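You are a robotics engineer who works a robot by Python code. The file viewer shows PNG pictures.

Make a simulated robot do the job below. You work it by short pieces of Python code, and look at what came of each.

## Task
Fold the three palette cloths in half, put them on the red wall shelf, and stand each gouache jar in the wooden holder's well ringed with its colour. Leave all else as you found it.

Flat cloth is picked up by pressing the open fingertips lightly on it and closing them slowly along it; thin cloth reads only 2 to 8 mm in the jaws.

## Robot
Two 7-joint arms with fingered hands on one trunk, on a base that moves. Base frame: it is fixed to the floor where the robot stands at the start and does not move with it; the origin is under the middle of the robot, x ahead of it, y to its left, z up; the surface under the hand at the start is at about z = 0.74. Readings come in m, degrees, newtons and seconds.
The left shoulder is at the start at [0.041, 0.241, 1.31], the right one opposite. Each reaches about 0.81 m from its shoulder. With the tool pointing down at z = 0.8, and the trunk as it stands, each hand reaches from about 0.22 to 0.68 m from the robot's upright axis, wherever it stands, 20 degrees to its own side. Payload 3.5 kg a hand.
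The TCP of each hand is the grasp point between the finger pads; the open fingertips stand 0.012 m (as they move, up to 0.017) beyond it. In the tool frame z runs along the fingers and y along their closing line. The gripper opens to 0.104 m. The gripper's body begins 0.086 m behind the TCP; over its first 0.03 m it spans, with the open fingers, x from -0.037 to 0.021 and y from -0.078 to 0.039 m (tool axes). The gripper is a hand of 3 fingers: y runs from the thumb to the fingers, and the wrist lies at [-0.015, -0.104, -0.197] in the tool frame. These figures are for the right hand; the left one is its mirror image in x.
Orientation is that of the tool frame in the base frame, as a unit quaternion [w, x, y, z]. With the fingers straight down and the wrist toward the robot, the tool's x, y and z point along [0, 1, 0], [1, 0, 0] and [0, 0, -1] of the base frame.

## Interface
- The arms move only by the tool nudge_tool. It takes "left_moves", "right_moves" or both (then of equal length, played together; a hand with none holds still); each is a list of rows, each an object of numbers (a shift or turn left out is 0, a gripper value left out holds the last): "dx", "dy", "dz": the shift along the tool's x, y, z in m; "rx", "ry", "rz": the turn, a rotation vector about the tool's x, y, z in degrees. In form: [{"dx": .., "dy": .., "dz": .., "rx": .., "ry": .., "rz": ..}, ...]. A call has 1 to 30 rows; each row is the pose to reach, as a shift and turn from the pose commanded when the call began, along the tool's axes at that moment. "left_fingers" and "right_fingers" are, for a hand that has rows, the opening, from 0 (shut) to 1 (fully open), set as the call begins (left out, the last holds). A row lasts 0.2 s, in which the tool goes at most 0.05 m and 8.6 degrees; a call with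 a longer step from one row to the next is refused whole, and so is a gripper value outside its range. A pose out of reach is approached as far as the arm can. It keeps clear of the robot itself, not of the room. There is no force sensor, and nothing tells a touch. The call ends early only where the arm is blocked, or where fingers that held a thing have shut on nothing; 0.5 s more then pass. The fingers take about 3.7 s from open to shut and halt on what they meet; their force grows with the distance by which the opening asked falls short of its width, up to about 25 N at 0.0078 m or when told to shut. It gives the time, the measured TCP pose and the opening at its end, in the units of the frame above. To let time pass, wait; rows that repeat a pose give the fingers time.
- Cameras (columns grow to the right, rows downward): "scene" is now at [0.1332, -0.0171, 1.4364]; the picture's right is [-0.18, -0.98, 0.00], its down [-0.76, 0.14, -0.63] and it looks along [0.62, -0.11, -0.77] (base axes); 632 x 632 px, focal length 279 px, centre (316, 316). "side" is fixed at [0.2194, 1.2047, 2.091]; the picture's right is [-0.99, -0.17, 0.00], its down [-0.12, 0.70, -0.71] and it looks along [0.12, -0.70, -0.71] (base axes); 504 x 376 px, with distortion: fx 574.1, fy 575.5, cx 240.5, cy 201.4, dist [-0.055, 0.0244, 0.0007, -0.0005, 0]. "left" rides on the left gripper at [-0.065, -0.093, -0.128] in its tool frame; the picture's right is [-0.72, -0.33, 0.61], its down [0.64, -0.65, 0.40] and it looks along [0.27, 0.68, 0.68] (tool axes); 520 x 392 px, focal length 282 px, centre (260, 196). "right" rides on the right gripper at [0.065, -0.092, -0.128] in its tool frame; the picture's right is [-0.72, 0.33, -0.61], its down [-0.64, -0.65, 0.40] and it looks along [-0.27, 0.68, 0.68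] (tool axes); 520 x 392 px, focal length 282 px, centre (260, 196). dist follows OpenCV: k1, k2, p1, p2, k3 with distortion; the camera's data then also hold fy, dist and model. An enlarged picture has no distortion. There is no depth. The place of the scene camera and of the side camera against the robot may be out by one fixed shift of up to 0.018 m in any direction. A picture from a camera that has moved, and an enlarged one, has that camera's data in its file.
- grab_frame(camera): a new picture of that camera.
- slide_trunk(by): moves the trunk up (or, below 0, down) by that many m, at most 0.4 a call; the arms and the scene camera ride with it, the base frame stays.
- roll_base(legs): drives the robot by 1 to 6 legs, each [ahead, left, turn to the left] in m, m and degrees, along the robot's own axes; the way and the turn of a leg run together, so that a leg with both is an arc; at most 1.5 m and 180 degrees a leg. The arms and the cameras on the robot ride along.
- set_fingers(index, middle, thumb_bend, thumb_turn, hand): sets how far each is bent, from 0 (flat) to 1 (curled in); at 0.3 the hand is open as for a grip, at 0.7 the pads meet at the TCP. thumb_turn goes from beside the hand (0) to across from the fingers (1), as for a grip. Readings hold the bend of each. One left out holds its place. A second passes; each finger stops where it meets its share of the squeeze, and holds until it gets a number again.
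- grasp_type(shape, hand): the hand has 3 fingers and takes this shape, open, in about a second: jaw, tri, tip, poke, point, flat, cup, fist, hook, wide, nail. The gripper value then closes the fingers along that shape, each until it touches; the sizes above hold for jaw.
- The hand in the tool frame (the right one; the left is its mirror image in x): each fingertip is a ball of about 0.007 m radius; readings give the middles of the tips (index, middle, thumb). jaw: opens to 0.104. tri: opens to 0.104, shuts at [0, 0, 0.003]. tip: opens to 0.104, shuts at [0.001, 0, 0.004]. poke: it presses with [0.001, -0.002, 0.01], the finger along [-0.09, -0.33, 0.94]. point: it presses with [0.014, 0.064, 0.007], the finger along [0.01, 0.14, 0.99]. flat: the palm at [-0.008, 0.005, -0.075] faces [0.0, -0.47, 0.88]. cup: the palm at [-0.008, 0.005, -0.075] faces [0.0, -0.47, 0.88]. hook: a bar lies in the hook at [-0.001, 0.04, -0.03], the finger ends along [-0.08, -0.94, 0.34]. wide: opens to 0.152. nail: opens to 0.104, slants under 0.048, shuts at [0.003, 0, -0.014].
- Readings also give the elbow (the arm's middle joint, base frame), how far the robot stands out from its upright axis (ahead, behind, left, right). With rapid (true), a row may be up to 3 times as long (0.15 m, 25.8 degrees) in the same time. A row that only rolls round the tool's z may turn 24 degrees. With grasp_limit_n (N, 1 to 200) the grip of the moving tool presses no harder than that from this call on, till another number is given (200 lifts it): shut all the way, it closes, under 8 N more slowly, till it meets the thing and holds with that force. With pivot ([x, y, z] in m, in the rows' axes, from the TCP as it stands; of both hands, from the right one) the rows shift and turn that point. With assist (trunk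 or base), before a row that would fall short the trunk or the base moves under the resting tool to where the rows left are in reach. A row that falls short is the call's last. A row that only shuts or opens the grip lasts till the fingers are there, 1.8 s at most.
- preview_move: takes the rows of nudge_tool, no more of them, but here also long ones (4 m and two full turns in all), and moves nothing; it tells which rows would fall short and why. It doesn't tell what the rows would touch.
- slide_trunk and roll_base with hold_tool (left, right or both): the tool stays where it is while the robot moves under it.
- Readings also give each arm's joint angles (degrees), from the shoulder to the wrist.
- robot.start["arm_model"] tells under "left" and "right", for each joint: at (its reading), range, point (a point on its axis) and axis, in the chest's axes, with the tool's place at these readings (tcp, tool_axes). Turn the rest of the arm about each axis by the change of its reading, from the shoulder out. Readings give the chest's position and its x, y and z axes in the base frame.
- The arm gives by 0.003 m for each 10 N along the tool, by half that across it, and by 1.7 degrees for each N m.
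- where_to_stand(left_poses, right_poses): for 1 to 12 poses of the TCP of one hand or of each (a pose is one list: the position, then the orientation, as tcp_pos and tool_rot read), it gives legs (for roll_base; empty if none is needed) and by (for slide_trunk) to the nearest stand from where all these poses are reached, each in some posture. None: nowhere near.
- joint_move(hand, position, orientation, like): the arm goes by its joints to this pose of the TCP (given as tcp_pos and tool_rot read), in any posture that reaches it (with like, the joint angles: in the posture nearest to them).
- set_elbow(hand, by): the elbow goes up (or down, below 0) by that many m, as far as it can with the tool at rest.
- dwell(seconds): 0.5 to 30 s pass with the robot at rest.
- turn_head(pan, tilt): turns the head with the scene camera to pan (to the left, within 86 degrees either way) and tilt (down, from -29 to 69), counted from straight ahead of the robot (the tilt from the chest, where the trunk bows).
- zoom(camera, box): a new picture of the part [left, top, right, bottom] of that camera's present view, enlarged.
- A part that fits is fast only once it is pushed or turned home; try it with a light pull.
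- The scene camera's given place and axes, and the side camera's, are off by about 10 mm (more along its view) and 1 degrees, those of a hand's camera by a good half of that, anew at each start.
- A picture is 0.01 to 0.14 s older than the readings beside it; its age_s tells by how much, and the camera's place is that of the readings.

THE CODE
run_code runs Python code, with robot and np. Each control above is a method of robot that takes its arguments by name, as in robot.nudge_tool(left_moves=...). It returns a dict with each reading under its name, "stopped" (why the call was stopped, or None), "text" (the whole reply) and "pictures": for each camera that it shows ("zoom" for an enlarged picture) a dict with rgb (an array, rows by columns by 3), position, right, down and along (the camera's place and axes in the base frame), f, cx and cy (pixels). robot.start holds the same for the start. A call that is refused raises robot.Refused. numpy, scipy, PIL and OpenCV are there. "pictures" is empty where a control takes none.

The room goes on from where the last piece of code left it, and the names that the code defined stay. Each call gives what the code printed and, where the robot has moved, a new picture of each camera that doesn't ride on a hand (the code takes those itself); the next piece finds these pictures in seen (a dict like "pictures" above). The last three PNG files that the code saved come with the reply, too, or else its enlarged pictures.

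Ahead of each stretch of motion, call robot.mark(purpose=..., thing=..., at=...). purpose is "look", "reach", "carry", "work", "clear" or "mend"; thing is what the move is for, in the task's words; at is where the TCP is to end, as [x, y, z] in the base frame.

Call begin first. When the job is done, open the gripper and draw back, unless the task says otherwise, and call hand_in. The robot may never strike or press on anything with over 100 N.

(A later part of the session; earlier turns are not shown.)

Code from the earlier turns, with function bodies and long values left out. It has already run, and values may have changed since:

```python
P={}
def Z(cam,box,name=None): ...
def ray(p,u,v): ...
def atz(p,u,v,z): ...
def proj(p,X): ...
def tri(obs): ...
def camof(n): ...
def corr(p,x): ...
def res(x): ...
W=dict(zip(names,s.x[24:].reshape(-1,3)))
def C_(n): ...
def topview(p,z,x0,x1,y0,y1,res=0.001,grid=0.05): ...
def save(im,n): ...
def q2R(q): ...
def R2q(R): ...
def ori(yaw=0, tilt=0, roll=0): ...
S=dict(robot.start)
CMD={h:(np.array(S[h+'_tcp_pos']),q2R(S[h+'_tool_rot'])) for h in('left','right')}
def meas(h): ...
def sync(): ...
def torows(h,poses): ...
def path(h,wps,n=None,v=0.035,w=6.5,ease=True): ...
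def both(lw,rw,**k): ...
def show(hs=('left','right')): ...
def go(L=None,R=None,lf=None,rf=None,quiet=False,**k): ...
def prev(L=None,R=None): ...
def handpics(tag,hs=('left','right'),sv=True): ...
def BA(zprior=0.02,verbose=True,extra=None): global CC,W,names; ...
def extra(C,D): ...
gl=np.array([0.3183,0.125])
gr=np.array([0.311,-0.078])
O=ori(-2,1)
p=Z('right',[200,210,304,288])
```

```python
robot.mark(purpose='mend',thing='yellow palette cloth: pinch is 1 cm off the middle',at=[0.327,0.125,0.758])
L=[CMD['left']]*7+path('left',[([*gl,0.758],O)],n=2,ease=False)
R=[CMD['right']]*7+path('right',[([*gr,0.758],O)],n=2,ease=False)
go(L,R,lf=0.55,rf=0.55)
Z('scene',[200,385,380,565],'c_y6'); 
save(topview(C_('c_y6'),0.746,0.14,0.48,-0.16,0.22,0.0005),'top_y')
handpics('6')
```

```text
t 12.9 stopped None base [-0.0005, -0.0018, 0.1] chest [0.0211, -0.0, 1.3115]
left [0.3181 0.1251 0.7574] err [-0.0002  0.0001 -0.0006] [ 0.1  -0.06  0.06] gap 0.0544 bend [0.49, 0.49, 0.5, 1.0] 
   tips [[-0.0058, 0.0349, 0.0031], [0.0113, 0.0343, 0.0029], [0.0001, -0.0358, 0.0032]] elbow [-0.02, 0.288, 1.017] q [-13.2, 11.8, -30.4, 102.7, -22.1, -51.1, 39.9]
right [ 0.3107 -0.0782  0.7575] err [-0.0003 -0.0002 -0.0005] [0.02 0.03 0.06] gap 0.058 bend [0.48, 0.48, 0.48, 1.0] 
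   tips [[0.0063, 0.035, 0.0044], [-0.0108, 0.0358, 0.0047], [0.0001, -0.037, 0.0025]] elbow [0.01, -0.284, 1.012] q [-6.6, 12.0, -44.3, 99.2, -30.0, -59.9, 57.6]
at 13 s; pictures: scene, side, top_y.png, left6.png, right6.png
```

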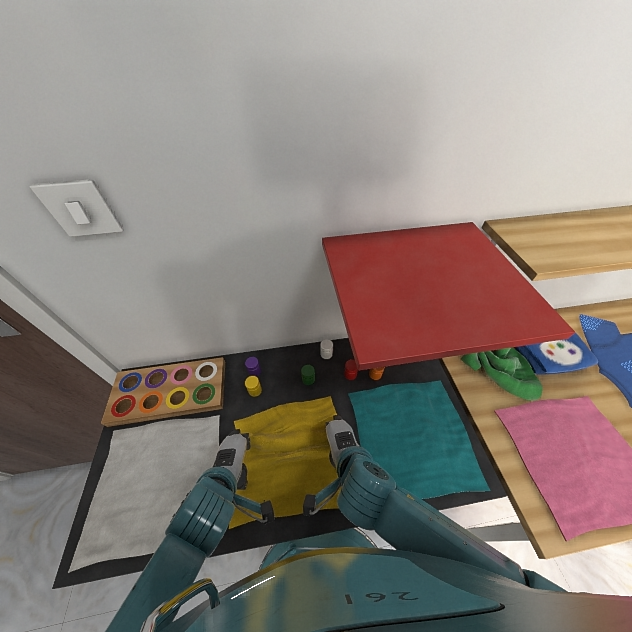

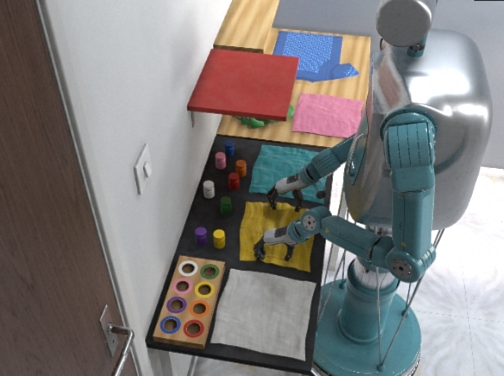

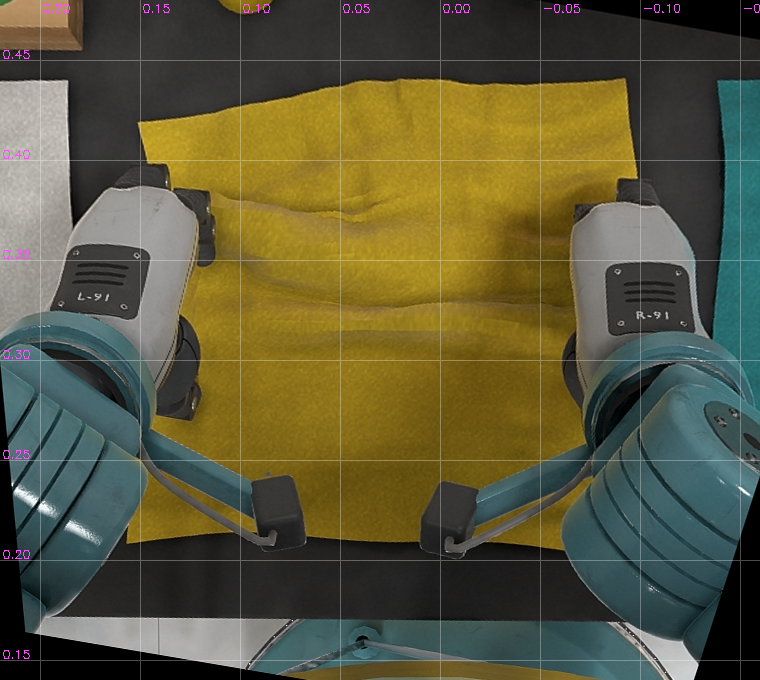

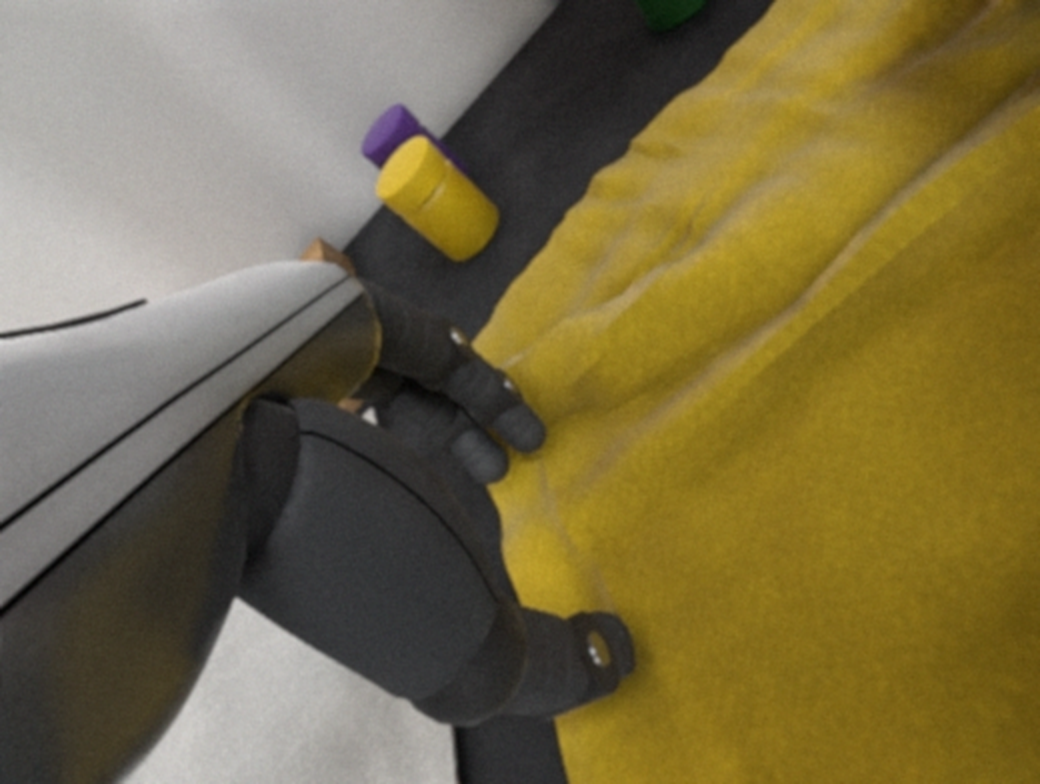

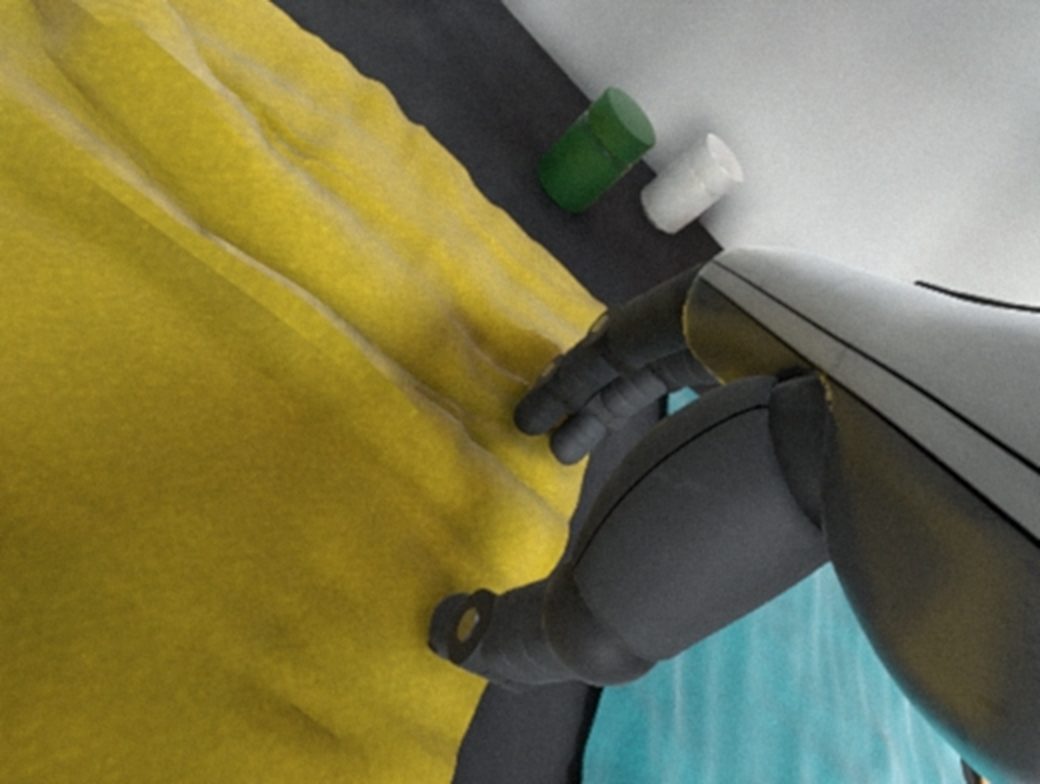

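```python
gl=np.array([0.327,0.124]); gr=np.array([0.326,-0.076]); O=ori(0,0.5)
L,R=both([([0.322,0.125,0.768],O),([*gl,0.767],O),([*gl,0.7517],O)],[([0.318,-0.077,0.768],O),([*gr,0.767],O),([*gr,0.7519],O)],n=9)
go(L,R,lf=0.3,rf=0.3)
robot.mark(purpose='work',thing='yellow palette cloth: pinch the midline and fold it in half',at=[0.327,0.124,0.752])
go([CMD['left']],[CMD['right']],lf=0,rf=0)
Z('scene',[200,385,380,565],'c_y7'); 
save(topview(C_('c_y7'),0.746,0.14,0.48,-0.16,0.22,0.0005),'top_y')
handpics('7')
```

```text
t 14.9 stopped None base [-0.0005, -0.0018, 0.1] chest [0.0208, -0.0, 1.3116]
left [0.327  0.1245 0.7529] err [0.     0.0005 0.0012] [ 0.16 -0.31 -0.16] gap 0.0316 bend [0.58, 0.58, 0.58, 1.0] 
   tips [[-0.0057, 0.023, 0.0034], [0.0107, 0.0232, 0.0041], [0.0003, -0.0237, 0.0025]] elbow [-0.004, 0.292, 1.015] q [-10.0, 12.8, -33.0, 100.3, -22.9, -52.7, 45.0]
right [ 0.3262 -0.0759  0.7529] err [0.0002 0.0001 0.001 ] [ 0.08 -0.07  0.  ] gap 0.0318 bend [0.59, 0.58, 0.58, 1.0] 
   tips [[0.0058, 0.0223, 0.0031], [-0.011, 0.023, 0.0035], [-0.0003, -0.024, 0.0029]] elbow [0.025, -0.2821, 1.011] q [-3.7, 11.7, -44.0, 96.3, -26.9, -58.2, 55.2]
t 17.3 stopped None base [-0.0005, -0.0018, 0.1] chest [0.0209, -0.0001, 1.3115]
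left [0.3265 0.1235 0.7521] err [-0.0005 -0.0005  0.0004] [ 0.08 -0.07 -0.16] gap 0.0 bend [0.71, 0.72, 0.64, 1.0] 
   tips [[-0.0054, 0.0001, 0.0027], [0.01, -0.0032, 0.0024], [0.0004, -0.0132, 0.0022]] elbow [-0.004, 0.292, 1.015] q [-10.0, 12.8, -33.1, 100.2, -22.7, -52.7, 45.0]
right [ 0.3257 -0.0762  0.7519] err [-0.0003 -0.0002  0.    ] [ 0.   -0.15  0.  ] gap 0.0 bend [0.72, 0.73, 0.66, 1.0] 
   tips [[0.0059, -0.0027, 0.002], [-0.0118, -0.0039, 0.0023], [0.0, -0.0078, 0.0014]] elbow [0.024, -0.282, 1.011] q [-3.8, 11.7, -44.0, 96.2, -26.9, -58.2, 55.3]
at 17 s; pictures: scene, side, top_y.png, left7.png, right7.png
```

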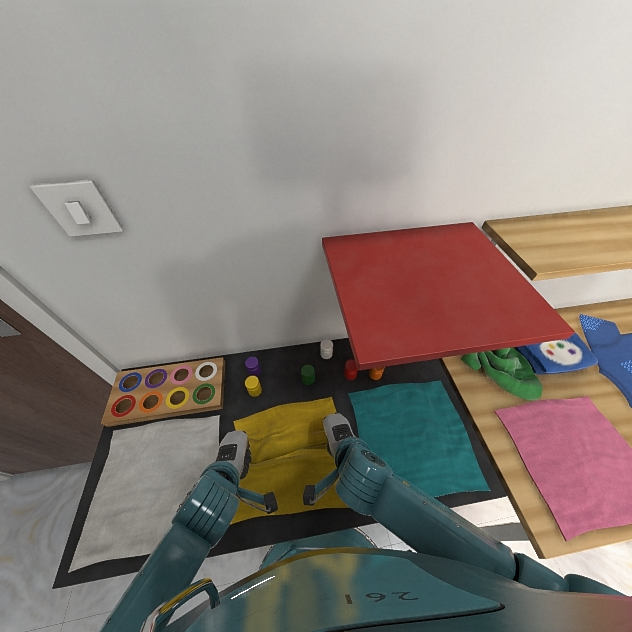

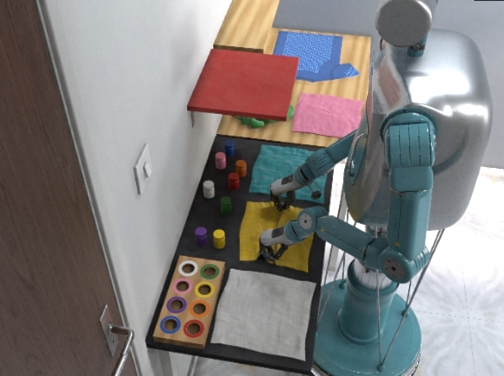

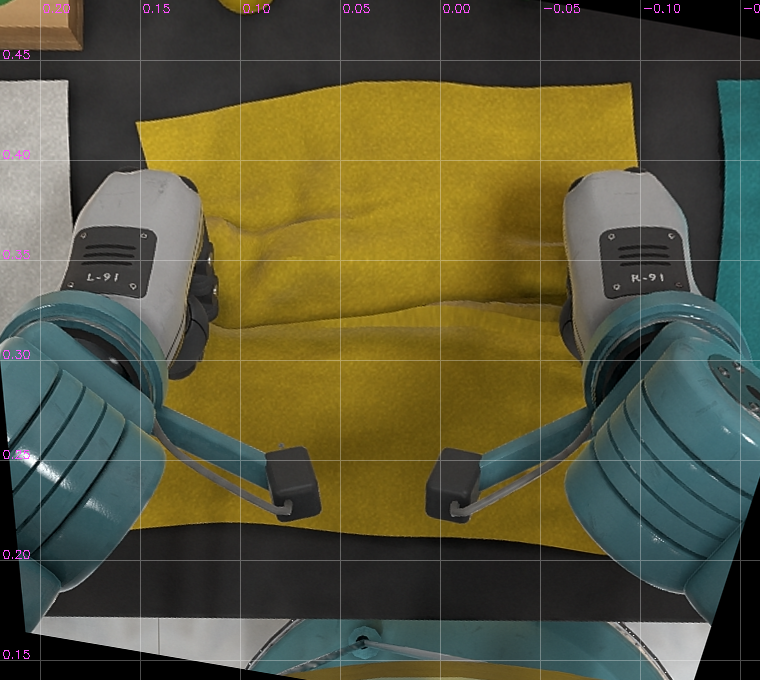

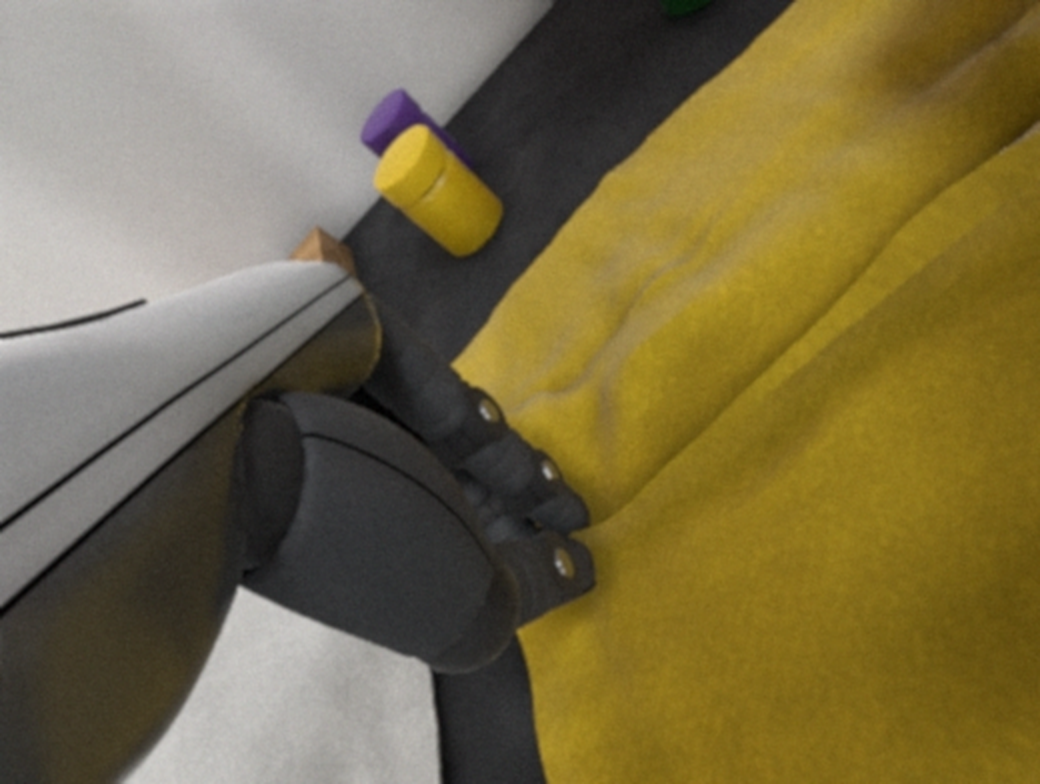

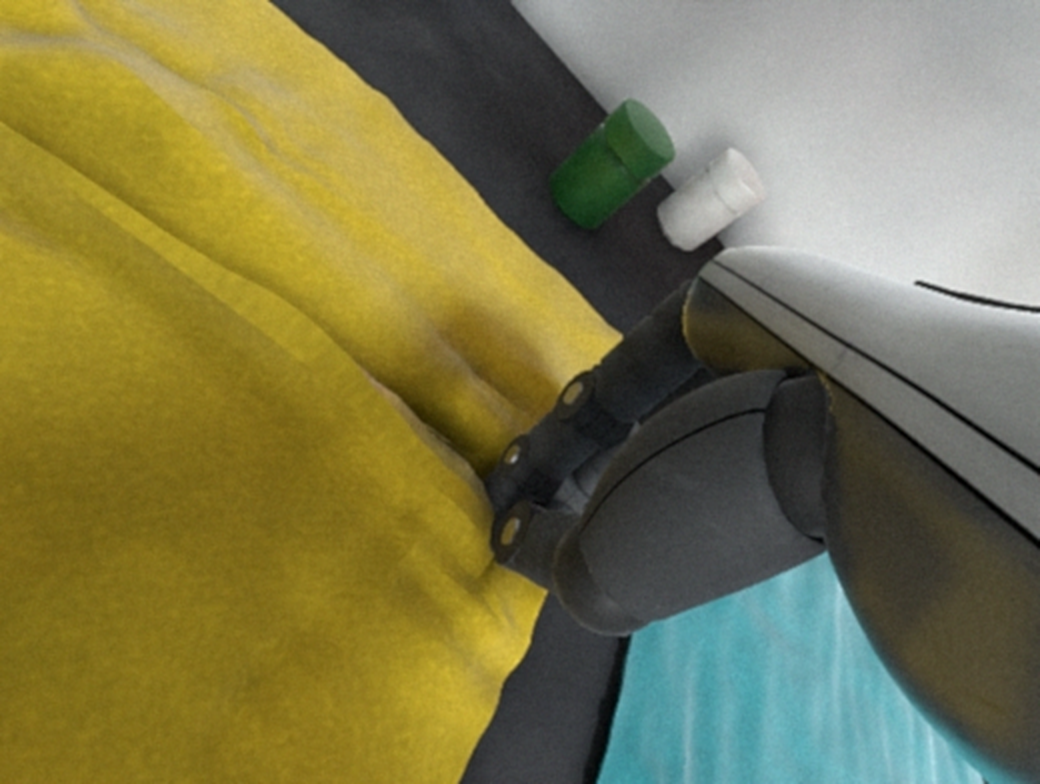

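```python
robot.mark(purpose='work',thing='yellow palette cloth: lift by the midline so it folds in half',at=[0.326,0.124,0.78])
L,R=both([([*gl,0.78],O)],[([*gr,0.78],O)],v=0.012)
go(L,R)
handpics('8')
```

```text
STOPPED time_s: 17.6
left_tcp_pos: [0.3266, 0.1235, 0.7523]
left_tool_rot: [0.003, 0.708, 0.706, 0.004]
left_finger_gap: 0.0
left_shape: jaw
left_bend: [0.71, 0.72, 0.65, 1.0]
left_fingertips: [[-0.0054, 0.0001, 0.0027], [0.01, -0.0032, 0.0024], [0.0004, -0.0132, 0.0022]]
left_joint angles: [-10.0, 12.8, -33.1, 100.2, -22.7, -52.7, 44.9]
left_elbow: [-0.004, 0.292, 1.015]
right_tcp_pos: [0.3258, -0.0761, 0.752]
right_tool_rot: [0.003, 0.707, 0.707, 0.004]
right_finger_gap: 0.0
right_shape: jaw
right_bend: [0.72, 0.73, 0.66, 1.0]
right_fingertips: [[0.0059, -0.0027, 0.002], [-0.0118, -0.0039, 0.0023], [-0.0018, -0.0078, 0.0007]]
right_joint angles: [-3.8, 11.7, -44.0, 96.2, -26.9, -58.1, 55.3]
right_elbow: [0.024, -0.282, 1.011]
left joints allow a turn about the tool's z of: [260.0, -20.0]
right joints allow a turn about the tool's z of: [20.0, -80.0]
trunk travel left (down, up): [-0.406, 0.348]
robot x, y, heading: [-0.0005, -0.0018, 0.1]
stands out: [0.37, 0.24, 0.36, 0.35]
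chest position: [0.0209, -0.0001, 1.3115]
chest axes: [[0.9983, 0.0, -0.0585], [0.0, 1.0, 0.0001], [0.0585, -0.0001, 0.9983]]
head pan, tilt: [-10.1, 50.6]
stopped in row 1 (right hand): the held thing left the tool; the commanded pose is now the measured one
t 17.6 stopped stopped in row 1 (right hand): the held thing left the tool; the commanded pose is now the measured one base [-0.0005, -0.0018, 0.1] chest [0.0209, -0.0001, 1.3115]
left [0.3266 0.1235 0.7523] err [-0.0004 -0.0005 -0.0277] [ 0.08 -0.07 -0.16] gap 0.0 bend [0.71, 0.72, 0.65, 1.0] 
   tips [[-0.0054, 0.0001, 0.0027], [0.01, -0.0032, 0.0024], [0.0004, -0.0132, 0.0022]] elbow [-0.004, 0.292, 1.015] q [-10.0, 12.8, -33.1, 100.2, -22.7, -52.7, 44.9]
right [ 0.3258 -0.0761  0.752 ] err [-0.0002 -0.0001 -0.028 ] [ 0.08 -0.07  0.  ] gap 0.0 bend [0.72, 0.73, 0.66, 1.0] 
   tips [[0.0059, -0.0027, 0.002], [-0.0118, -0.0039, 0.0023], [-0.0018, -0.0078, 0.0007]] elbow [0.024, -0.282, 1.011] q [-3.8, 11.7, -44.0, 96.2, -26.9, -58.1, 55.3]
at 18 s; pictures: scene, side, left8.png, right8.png
```

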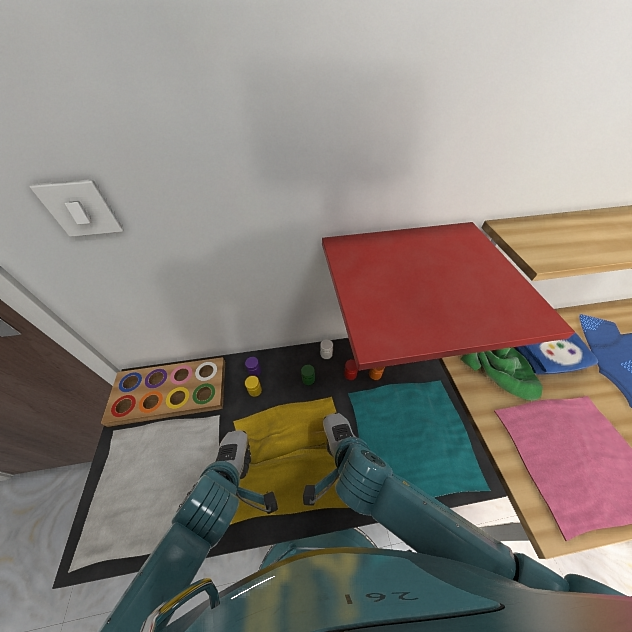

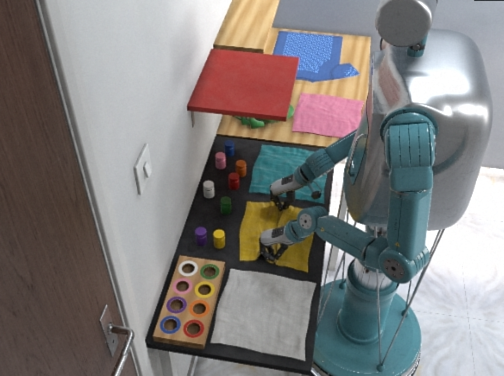

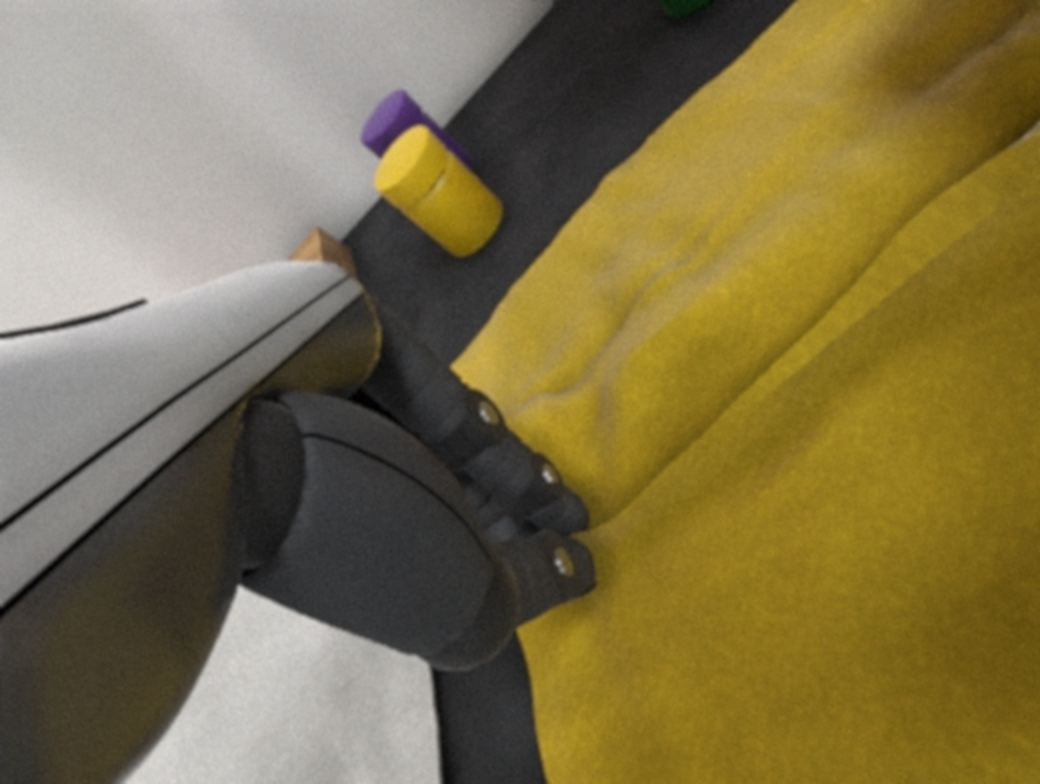

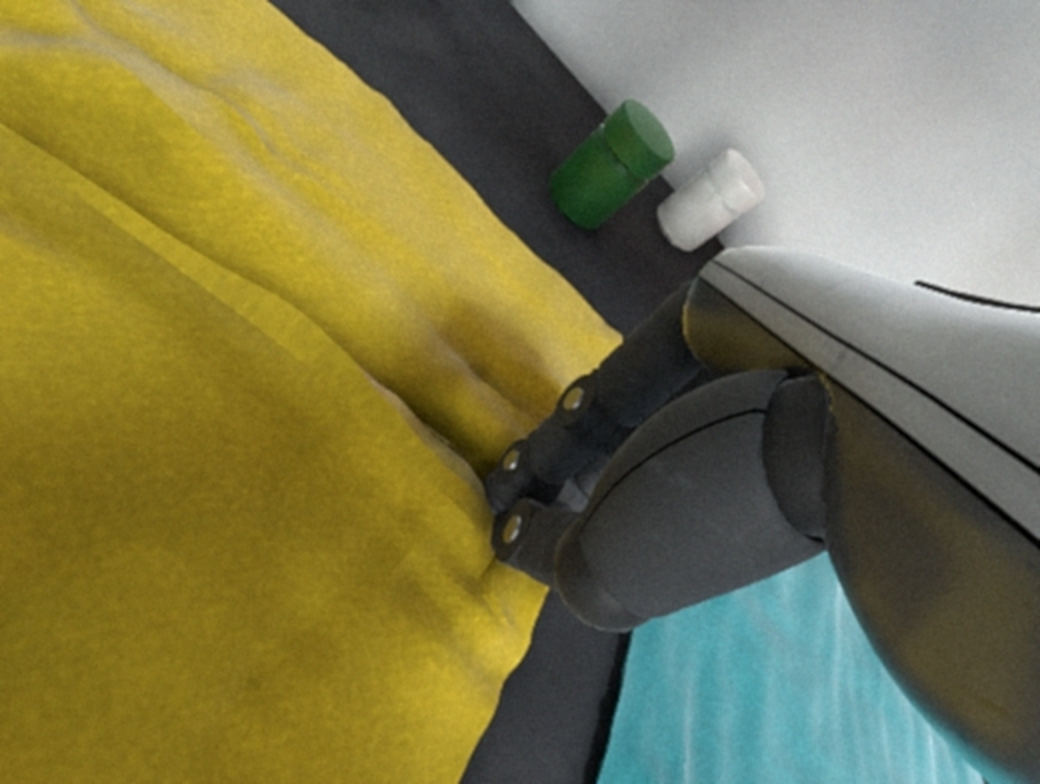

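```python
sync()
_go=go
def go(L=None,R=None,**k):
    r=_go(L,R,**k)
    if r['stopped']: sync()
    return r
robot.mark(purpose='mend',thing='yellow palette cloth: right pinch came up empty',at=[0.328,-0.076,0.752])
gr=np.array([0.328,-0.076]); O1=ori(0,1)
R=path('right',[([0.326,-0.076,0.764],O1)],n=2,ease=False)
go(R=R,rf=0.1,quiet=True)
R=path('right',[([*gr,0.766],O1),([*gr,0.766],O1)],n=2,ease=False)
R=[(np.array([0.326+0.002*min(1,i/6),-0.076,z]),O1) for i,z in enumerate([0.765,0.766,0.766,0.766,0.765,0.763,0.760,0.757,0.754,0.7513])]
go(R=R,rf=0.55)
go(R=[CMD['right']],rf=0)
Z('scene',[200,385,380,565],'c_y9'); 
save(topview(C_('c_y9'),0.746,0.14,0.48,-0.16,0.22,0.0005),'top_y')
handpics('9',['right'])
```

```text
t 20.7 stopped None base [-0.0005, -0.0018, 0.1] chest [0.0209, -0.0, 1.3115]
right [ 0.3282 -0.0755  0.7529] err [0.0002 0.0005 0.0016] [ 0.   -0.13  0.  ] gap 0.0556 bend [0.48, 0.48, 0.49, 1.0] 
   tips [[0.0067, 0.0352, 0.0045], [-0.012, 0.0359, 0.0041], [-0.0002, -0.0373, 0.0029]] elbow [0.024, -0.281, 1.011] q [-3.8, 11.4, -43.8, 96.0, -27.5, -57.7, 55.3]
t 23.9 stopped None base [-0.0005, -0.0018, 0.1] chest [0.0209, 0.0002, 1.3115]
right [ 0.3293 -0.0744  0.7533] err [0.0013 0.0016 0.002 ] [ 0.16 -0.3   0.16] gap 0.0 bend [0.72, 0.73, 0.62, 1.0] 
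   tips [[0.0061, -0.0031, 0.0021], [-0.0116, -0.002, 0.0021], [-0.0004, -0.0169, 0.0014]] elbow [0.025, -0.28, 1.01] q [-3.7, 11.3, -43.8, 95.9, -27.6, -57.6, 55.3]
at 24 s; pictures: scene, side, top_y.png, right9.png
```

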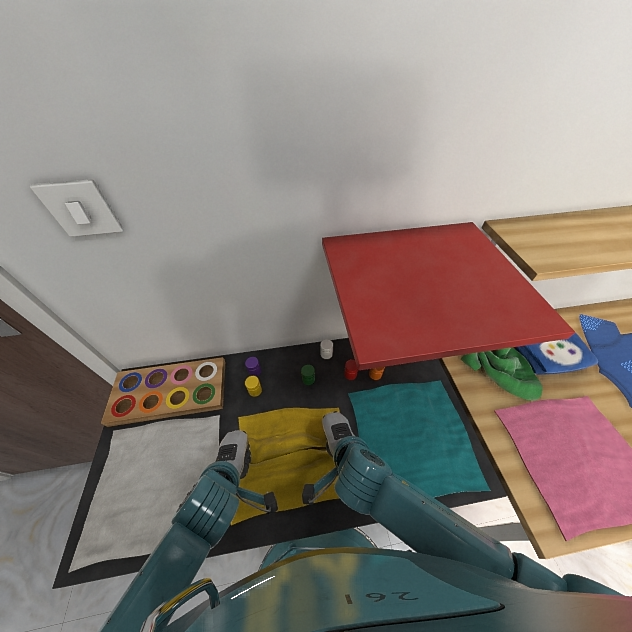

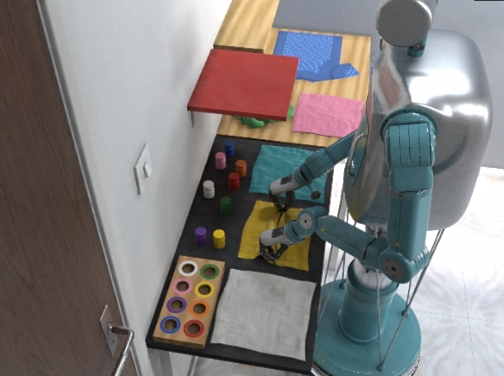

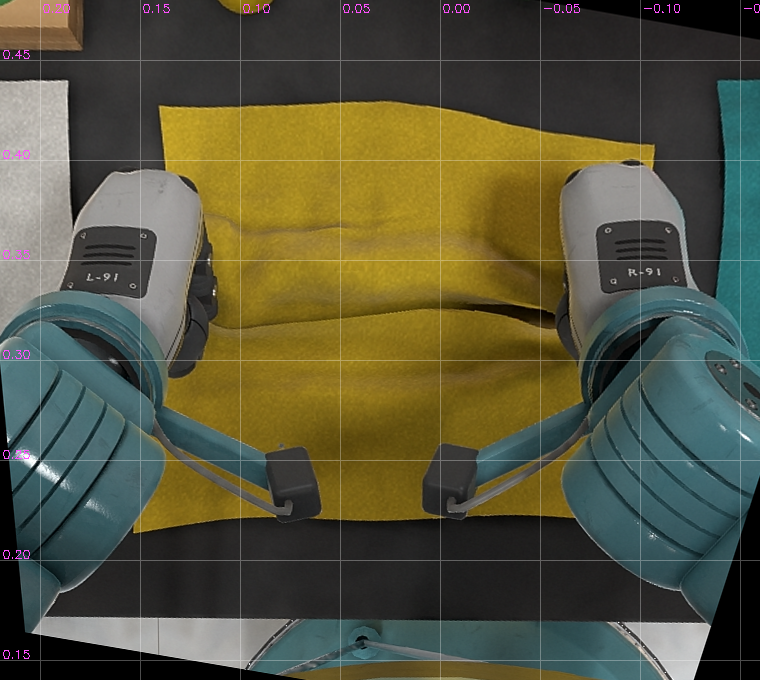

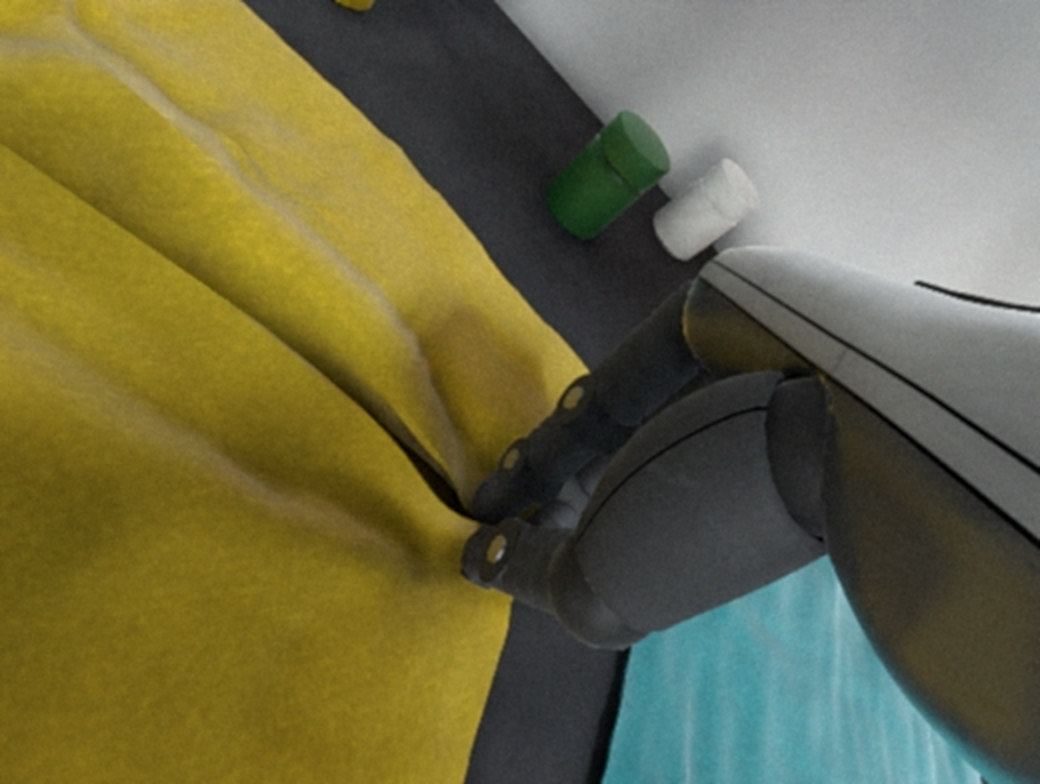

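```python
robot.mark(purpose='work',thing='yellow palette cloth: lift by the midline so it folds in half',at=[0.31,0.127,0.895])
L,R=both([([0.326,0.124,0.79],O),([0.31,0.126,0.895],O)],[([0.327,-0.076,0.79],O),([0.31,-0.078,0.895],O)],v=0.016)
go(L,R)
handpics('10')
Z('side',[210,160,340,280],'s_h1')
```

```text
t 27.0 stopped None base [-0.0005, -0.0018, 0.1] chest [0.0211, -0.0, 1.3118]
left [0.3098 0.1259 0.8944] err [-0.0002 -0.0001 -0.0006] [ 0.08 -0.07 -0.16] gap 0.0 bend [0.71, 0.72, 0.65, 1.0] 
   tips [[-0.0054, 0.0001, 0.0027], [0.01, -0.0032, 0.0024], [0.0004, -0.0132, 0.0022]] elbow [-0.014, 0.303, 1.019] q [-11.9, 14.9, -33.1, 131.6, -18.1, -79.9, 34.9]
right [ 0.3101 -0.0776  0.8947] err [ 0.0001  0.0004 -0.0003] [ 0.08 -0.07  0.  ] gap 0.0 bend [0.72, 0.73, 0.63, 1.0] 
   tips [[0.0053, -0.0025, 0.0021], [-0.0117, -0.0036, 0.002], [0.0012, -0.0161, 0.0029]] elbow [0.017, -0.287, 1.012] q [-5.1, 12.6, -43.9, 127.1, -23.0, -84.7, 42.5]
at 28 s; pictures: scene, side, left10.png, right10.png
```

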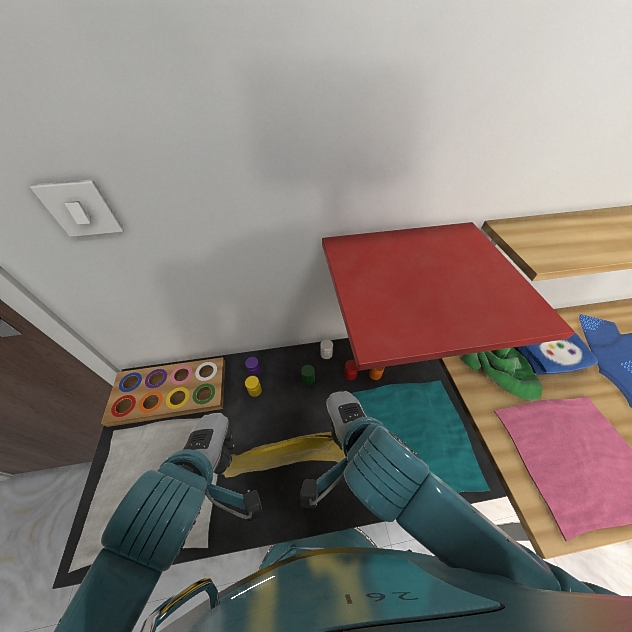

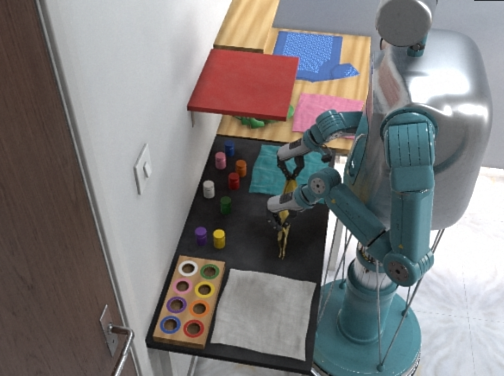

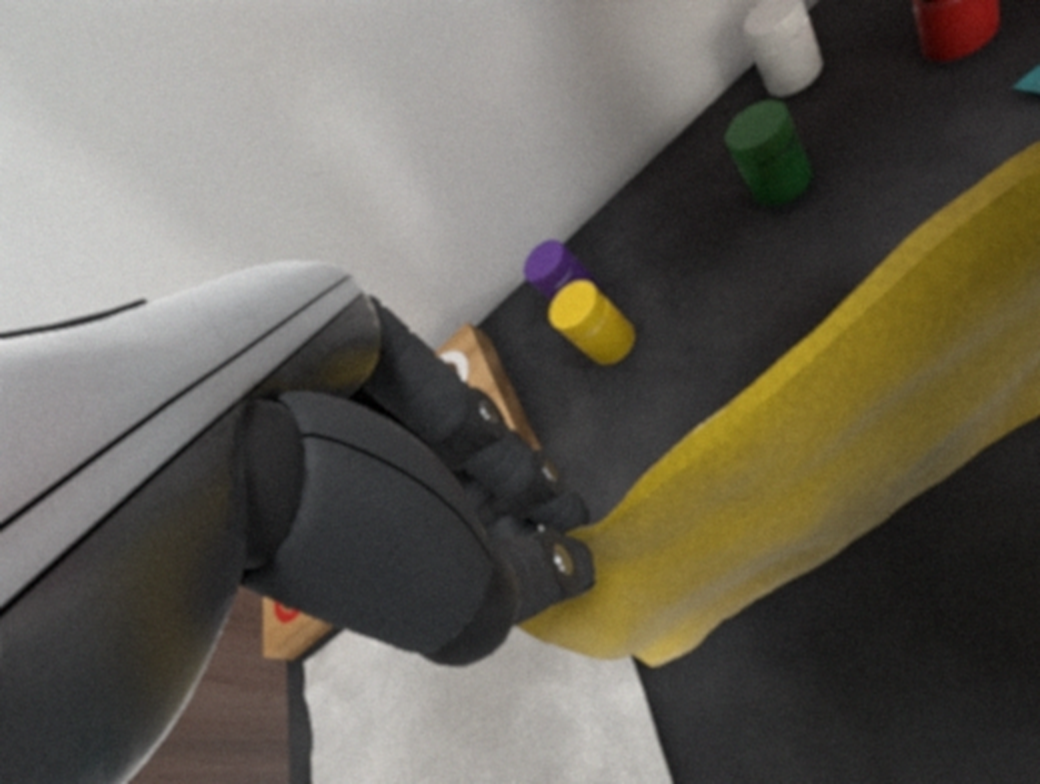

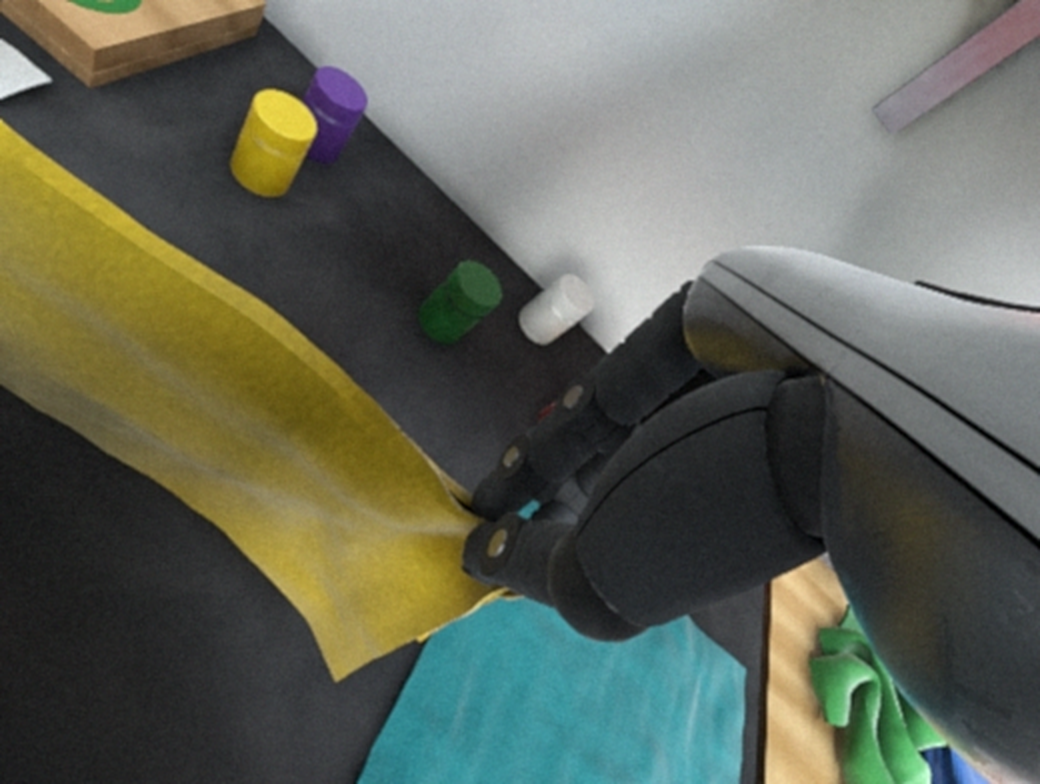

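```python
Z('side',[245,190,325,270],'s_h1')
p=C_('s_h1')
for z in (0.76,0.78,0.80): print(z,proj(p,[0.302,0.15,z]))
r=robot.where_to_stand(left_poses=[[0.26,-0.16,1.25]+R2q(ori(0,25)),[0.595,-0.16,1.22]+R2q(ori(0,30)),[0.35,-0.16,1.115]+R2q(ori(0,25))],
   right_poses=[[0.26,-0.364,1.25]+R2q(ori(0,25)),[0.595,-0.364,1.22]+R2q(ori(0,30)),[0.35,-0.364,1.115]+R2q(ori(0,25))])
print(r['text'])
```

```text
0.76 [221.663  343.7654]
0.78 [223.0508 323.4086]
0.8 [224.4625 302.6999]
legs: [[-0.075, -0.075, 0.0], [0.0, 0.0, -15.0]]
by: -0.2
at 28 s; pictures: scene, side, 072_zoom.png
```

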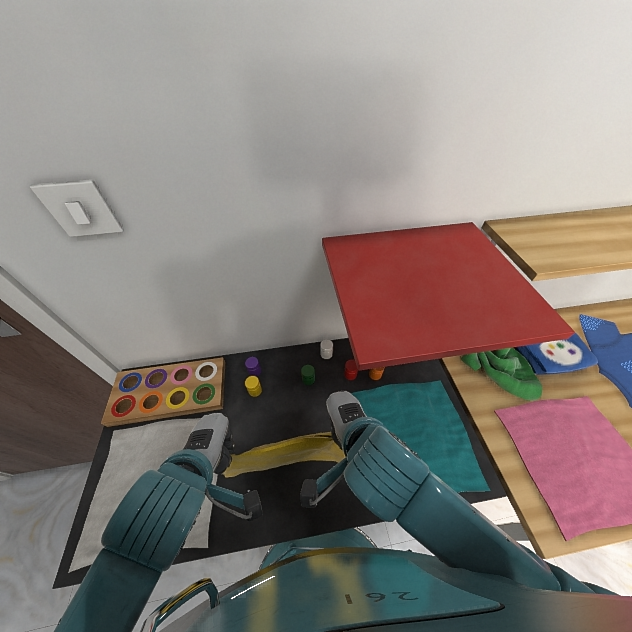

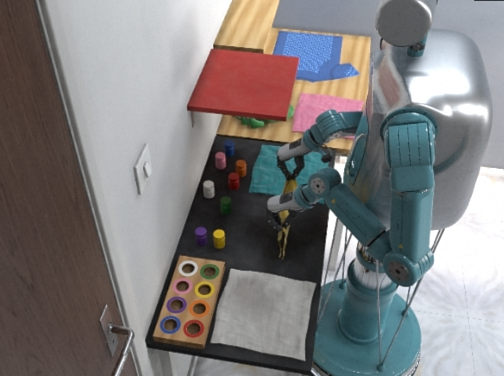

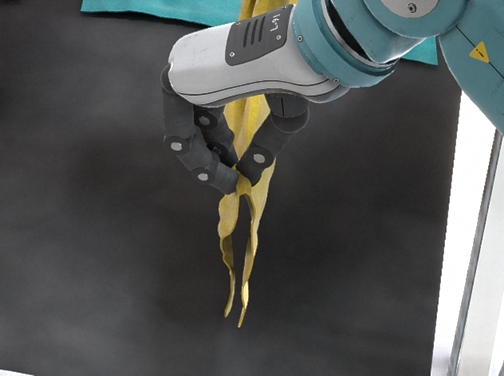

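```python
def roll(legs,**k):
    r=robot.roll_base(legs=legs,**k); S.update(r); sync(); show(); return r
robot.mark(purpose='carry',thing='folded yellow palette cloth to the red wall shelf',at=[0.45,-0.155,1.115])
r=roll([[-0.17,-0.28,0]])
print(r['text'])
```

```text
t 30.4 stopped None base [-0.1737, -0.2892, 0.1] chest [-0.1509, -0.2904, 1.3118]
left [ 0.1384 -0.1639  0.8951] err [0. 0. 0.] [0. 0. 0.] gap 0.0 bend [0.71, 0.72, 0.65, 1.0] 
   tips [[-0.0054, 0.0001, 0.0027], [0.01, -0.0032, 0.0024], [0.0004, -0.0132, 0.0022]] elbow [-0.185, 0.012, 1.019] q [-11.8, 14.8, -33.1, 131.6, -18.0, -80.1, 34.8]
right [ 0.1382 -0.3675  0.8948] err [0. 0. 0.] [0. 0. 0.] gap 0.0 bend [0.71, 0.73, 0.63, 1.0] 
   tips [[0.0053, -0.0025, 0.0021], [-0.0117, -0.0036, 0.002], [0.0007, -0.0153, 0.0029]] elbow [-0.154, -0.577, 1.012] q [-5.1, 12.6, -43.9, 127.1, -23.0, -84.9, 42.4]
time_s: 30.4
left_tcp_pos: [0.1384, -0.1639, 0.8951]
left_tool_rot: [0.003, 0.707, 0.707, 0.004]
left_finger_gap: 0.0
left_shape: jaw
left_bend: [0.71, 0.72, 0.65, 1.0]
left_fingertips: [[-0.0054, 0.0001, 0.0027], [0.01, -0.0032, 0.0024], [0.0004, -0.0132, 0.0022]]
left_joint angles: [-11.8, 14.8, -33.1, 131.6, -18.0, -80.1, 34.8]
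left_elbow: [-0.185, 0.012, 1.019]
right_tcp_pos: [0.1382, -0.3675, 0.8948]
right_tool_rot: [0.003, 0.706, 0.708, 0.004]
right_finger_gap: 0.0
right_shape: jaw
right_bend: [0.71, 0.73, 0.63, 1.0]
right_fingertips: [[0.0053, -0.0025, 0.0021], [-0.0117, -0.0036, 0.002], [0.0007, -0.0153, 0.0029]]
right_joint angles: [-5.1, 12.6, -43.9, 127.1, -23.0, -84.9, 42.4]
right_elbow: [-0.154, -0.577, 1.012]
trunk travel left (down, up): [-0.406, 0.348]
robot x, y, heading: [-0.1737, -0.2892, 0.1]
stands out: [0.35, 0.24, 0.37, 0.36]
chest position: [-0.1509, -0.2904, 1.3118]
chest axes: [[0.9983, 0.0016, -0.0583], [-0.0015, 1.0, 0.0004], [0.0583, -0.0003, 0.9983]]
head pan, tilt: [-10.1, 50.6]
at 30 s; pictures: scene, side
```

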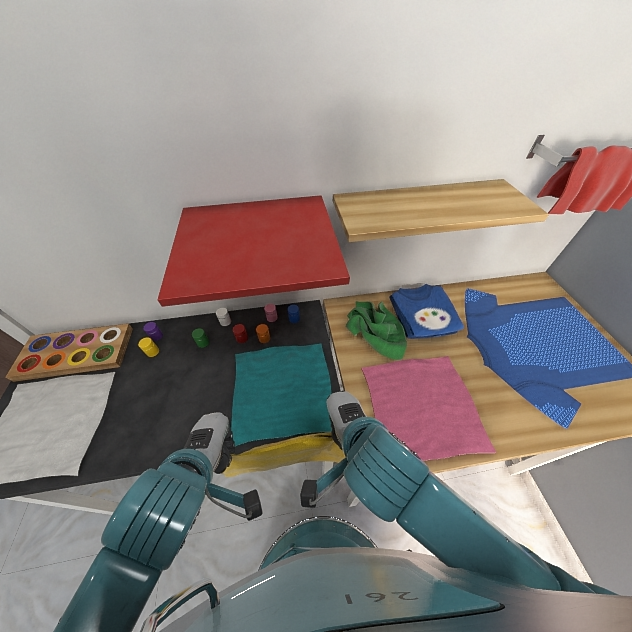

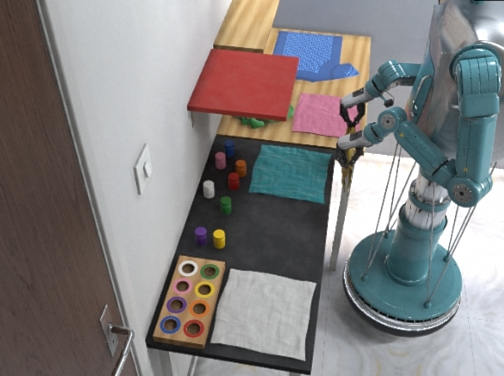

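```python
Z('scene',[130,235,310,415],'c_jars2')
Z('scene',[150,160,360,370],'c_shelf2')
Z('scene',[215,325,355,465],'c_teal2')
for n in ['sh_fl','sh_fr','sh_nl','sh_nr']: print(n,proj(C_('c_shelf2'),W[n]))
for n in W:
    if n[0]=='j': print(n,proj(C_('c_jars2'),W[n]))
yl,yr=-0.154,-0.358
def tw(x,z,t): return ([x,yl,z],ori(0,t)),([x,yr,z],ori(0,t))
def two(wps,**k):
    a=[tw(*w) for w in wps]; return both([x[0] for x in a],[x[1] for x in a],**k)
L,R=two([(0.20,1.05,15),(0.245,1.2,25),(0.33,1.26,30),(0.58,1.245,30)],v=0.04)
print(len(L)); prev(L,R)
```

```text
sh_fl [ 99.0519 144.998 ]
sh_fr [515.7028 107.3233]
sh_nl [ 17.5396 419.9149]
sh_nr [595.4586 351.7655]
j_yellow [ 53.2885 377.0873]
j_purple [ 69.8589 321.2169]
j_green [237.5942 344.9032]
j_white [321.0511 269.777 ]
j_red [380.1435 328.2563]
23
left hand would fall short: row 6, 7, 8, 9, 10, 11, 12, 13 (row 6: joint 4 at its end (1 is at the shoulder); short by 0.01 m and 1.0 degrees; another posture of the arm reaches the last pose; with assist the robot looks for a place from which the rows are in reach)
left fingertips at the last pose, as now bent (base frame): [[0.581, -0.16, 1.243], [0.579, -0.144, 1.241], [0.57, -0.154, 1.237]]
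right fingertips at the last pose, as now bent (base frame): [[0.58, -0.352, 1.241], [0.578, -0.37, 1.241], [0.569, -0.357, 1.235]]
at 32 s; pictures: scene, side, 077_zoom.png, 078_zoom.png, 079_zoom.png
```

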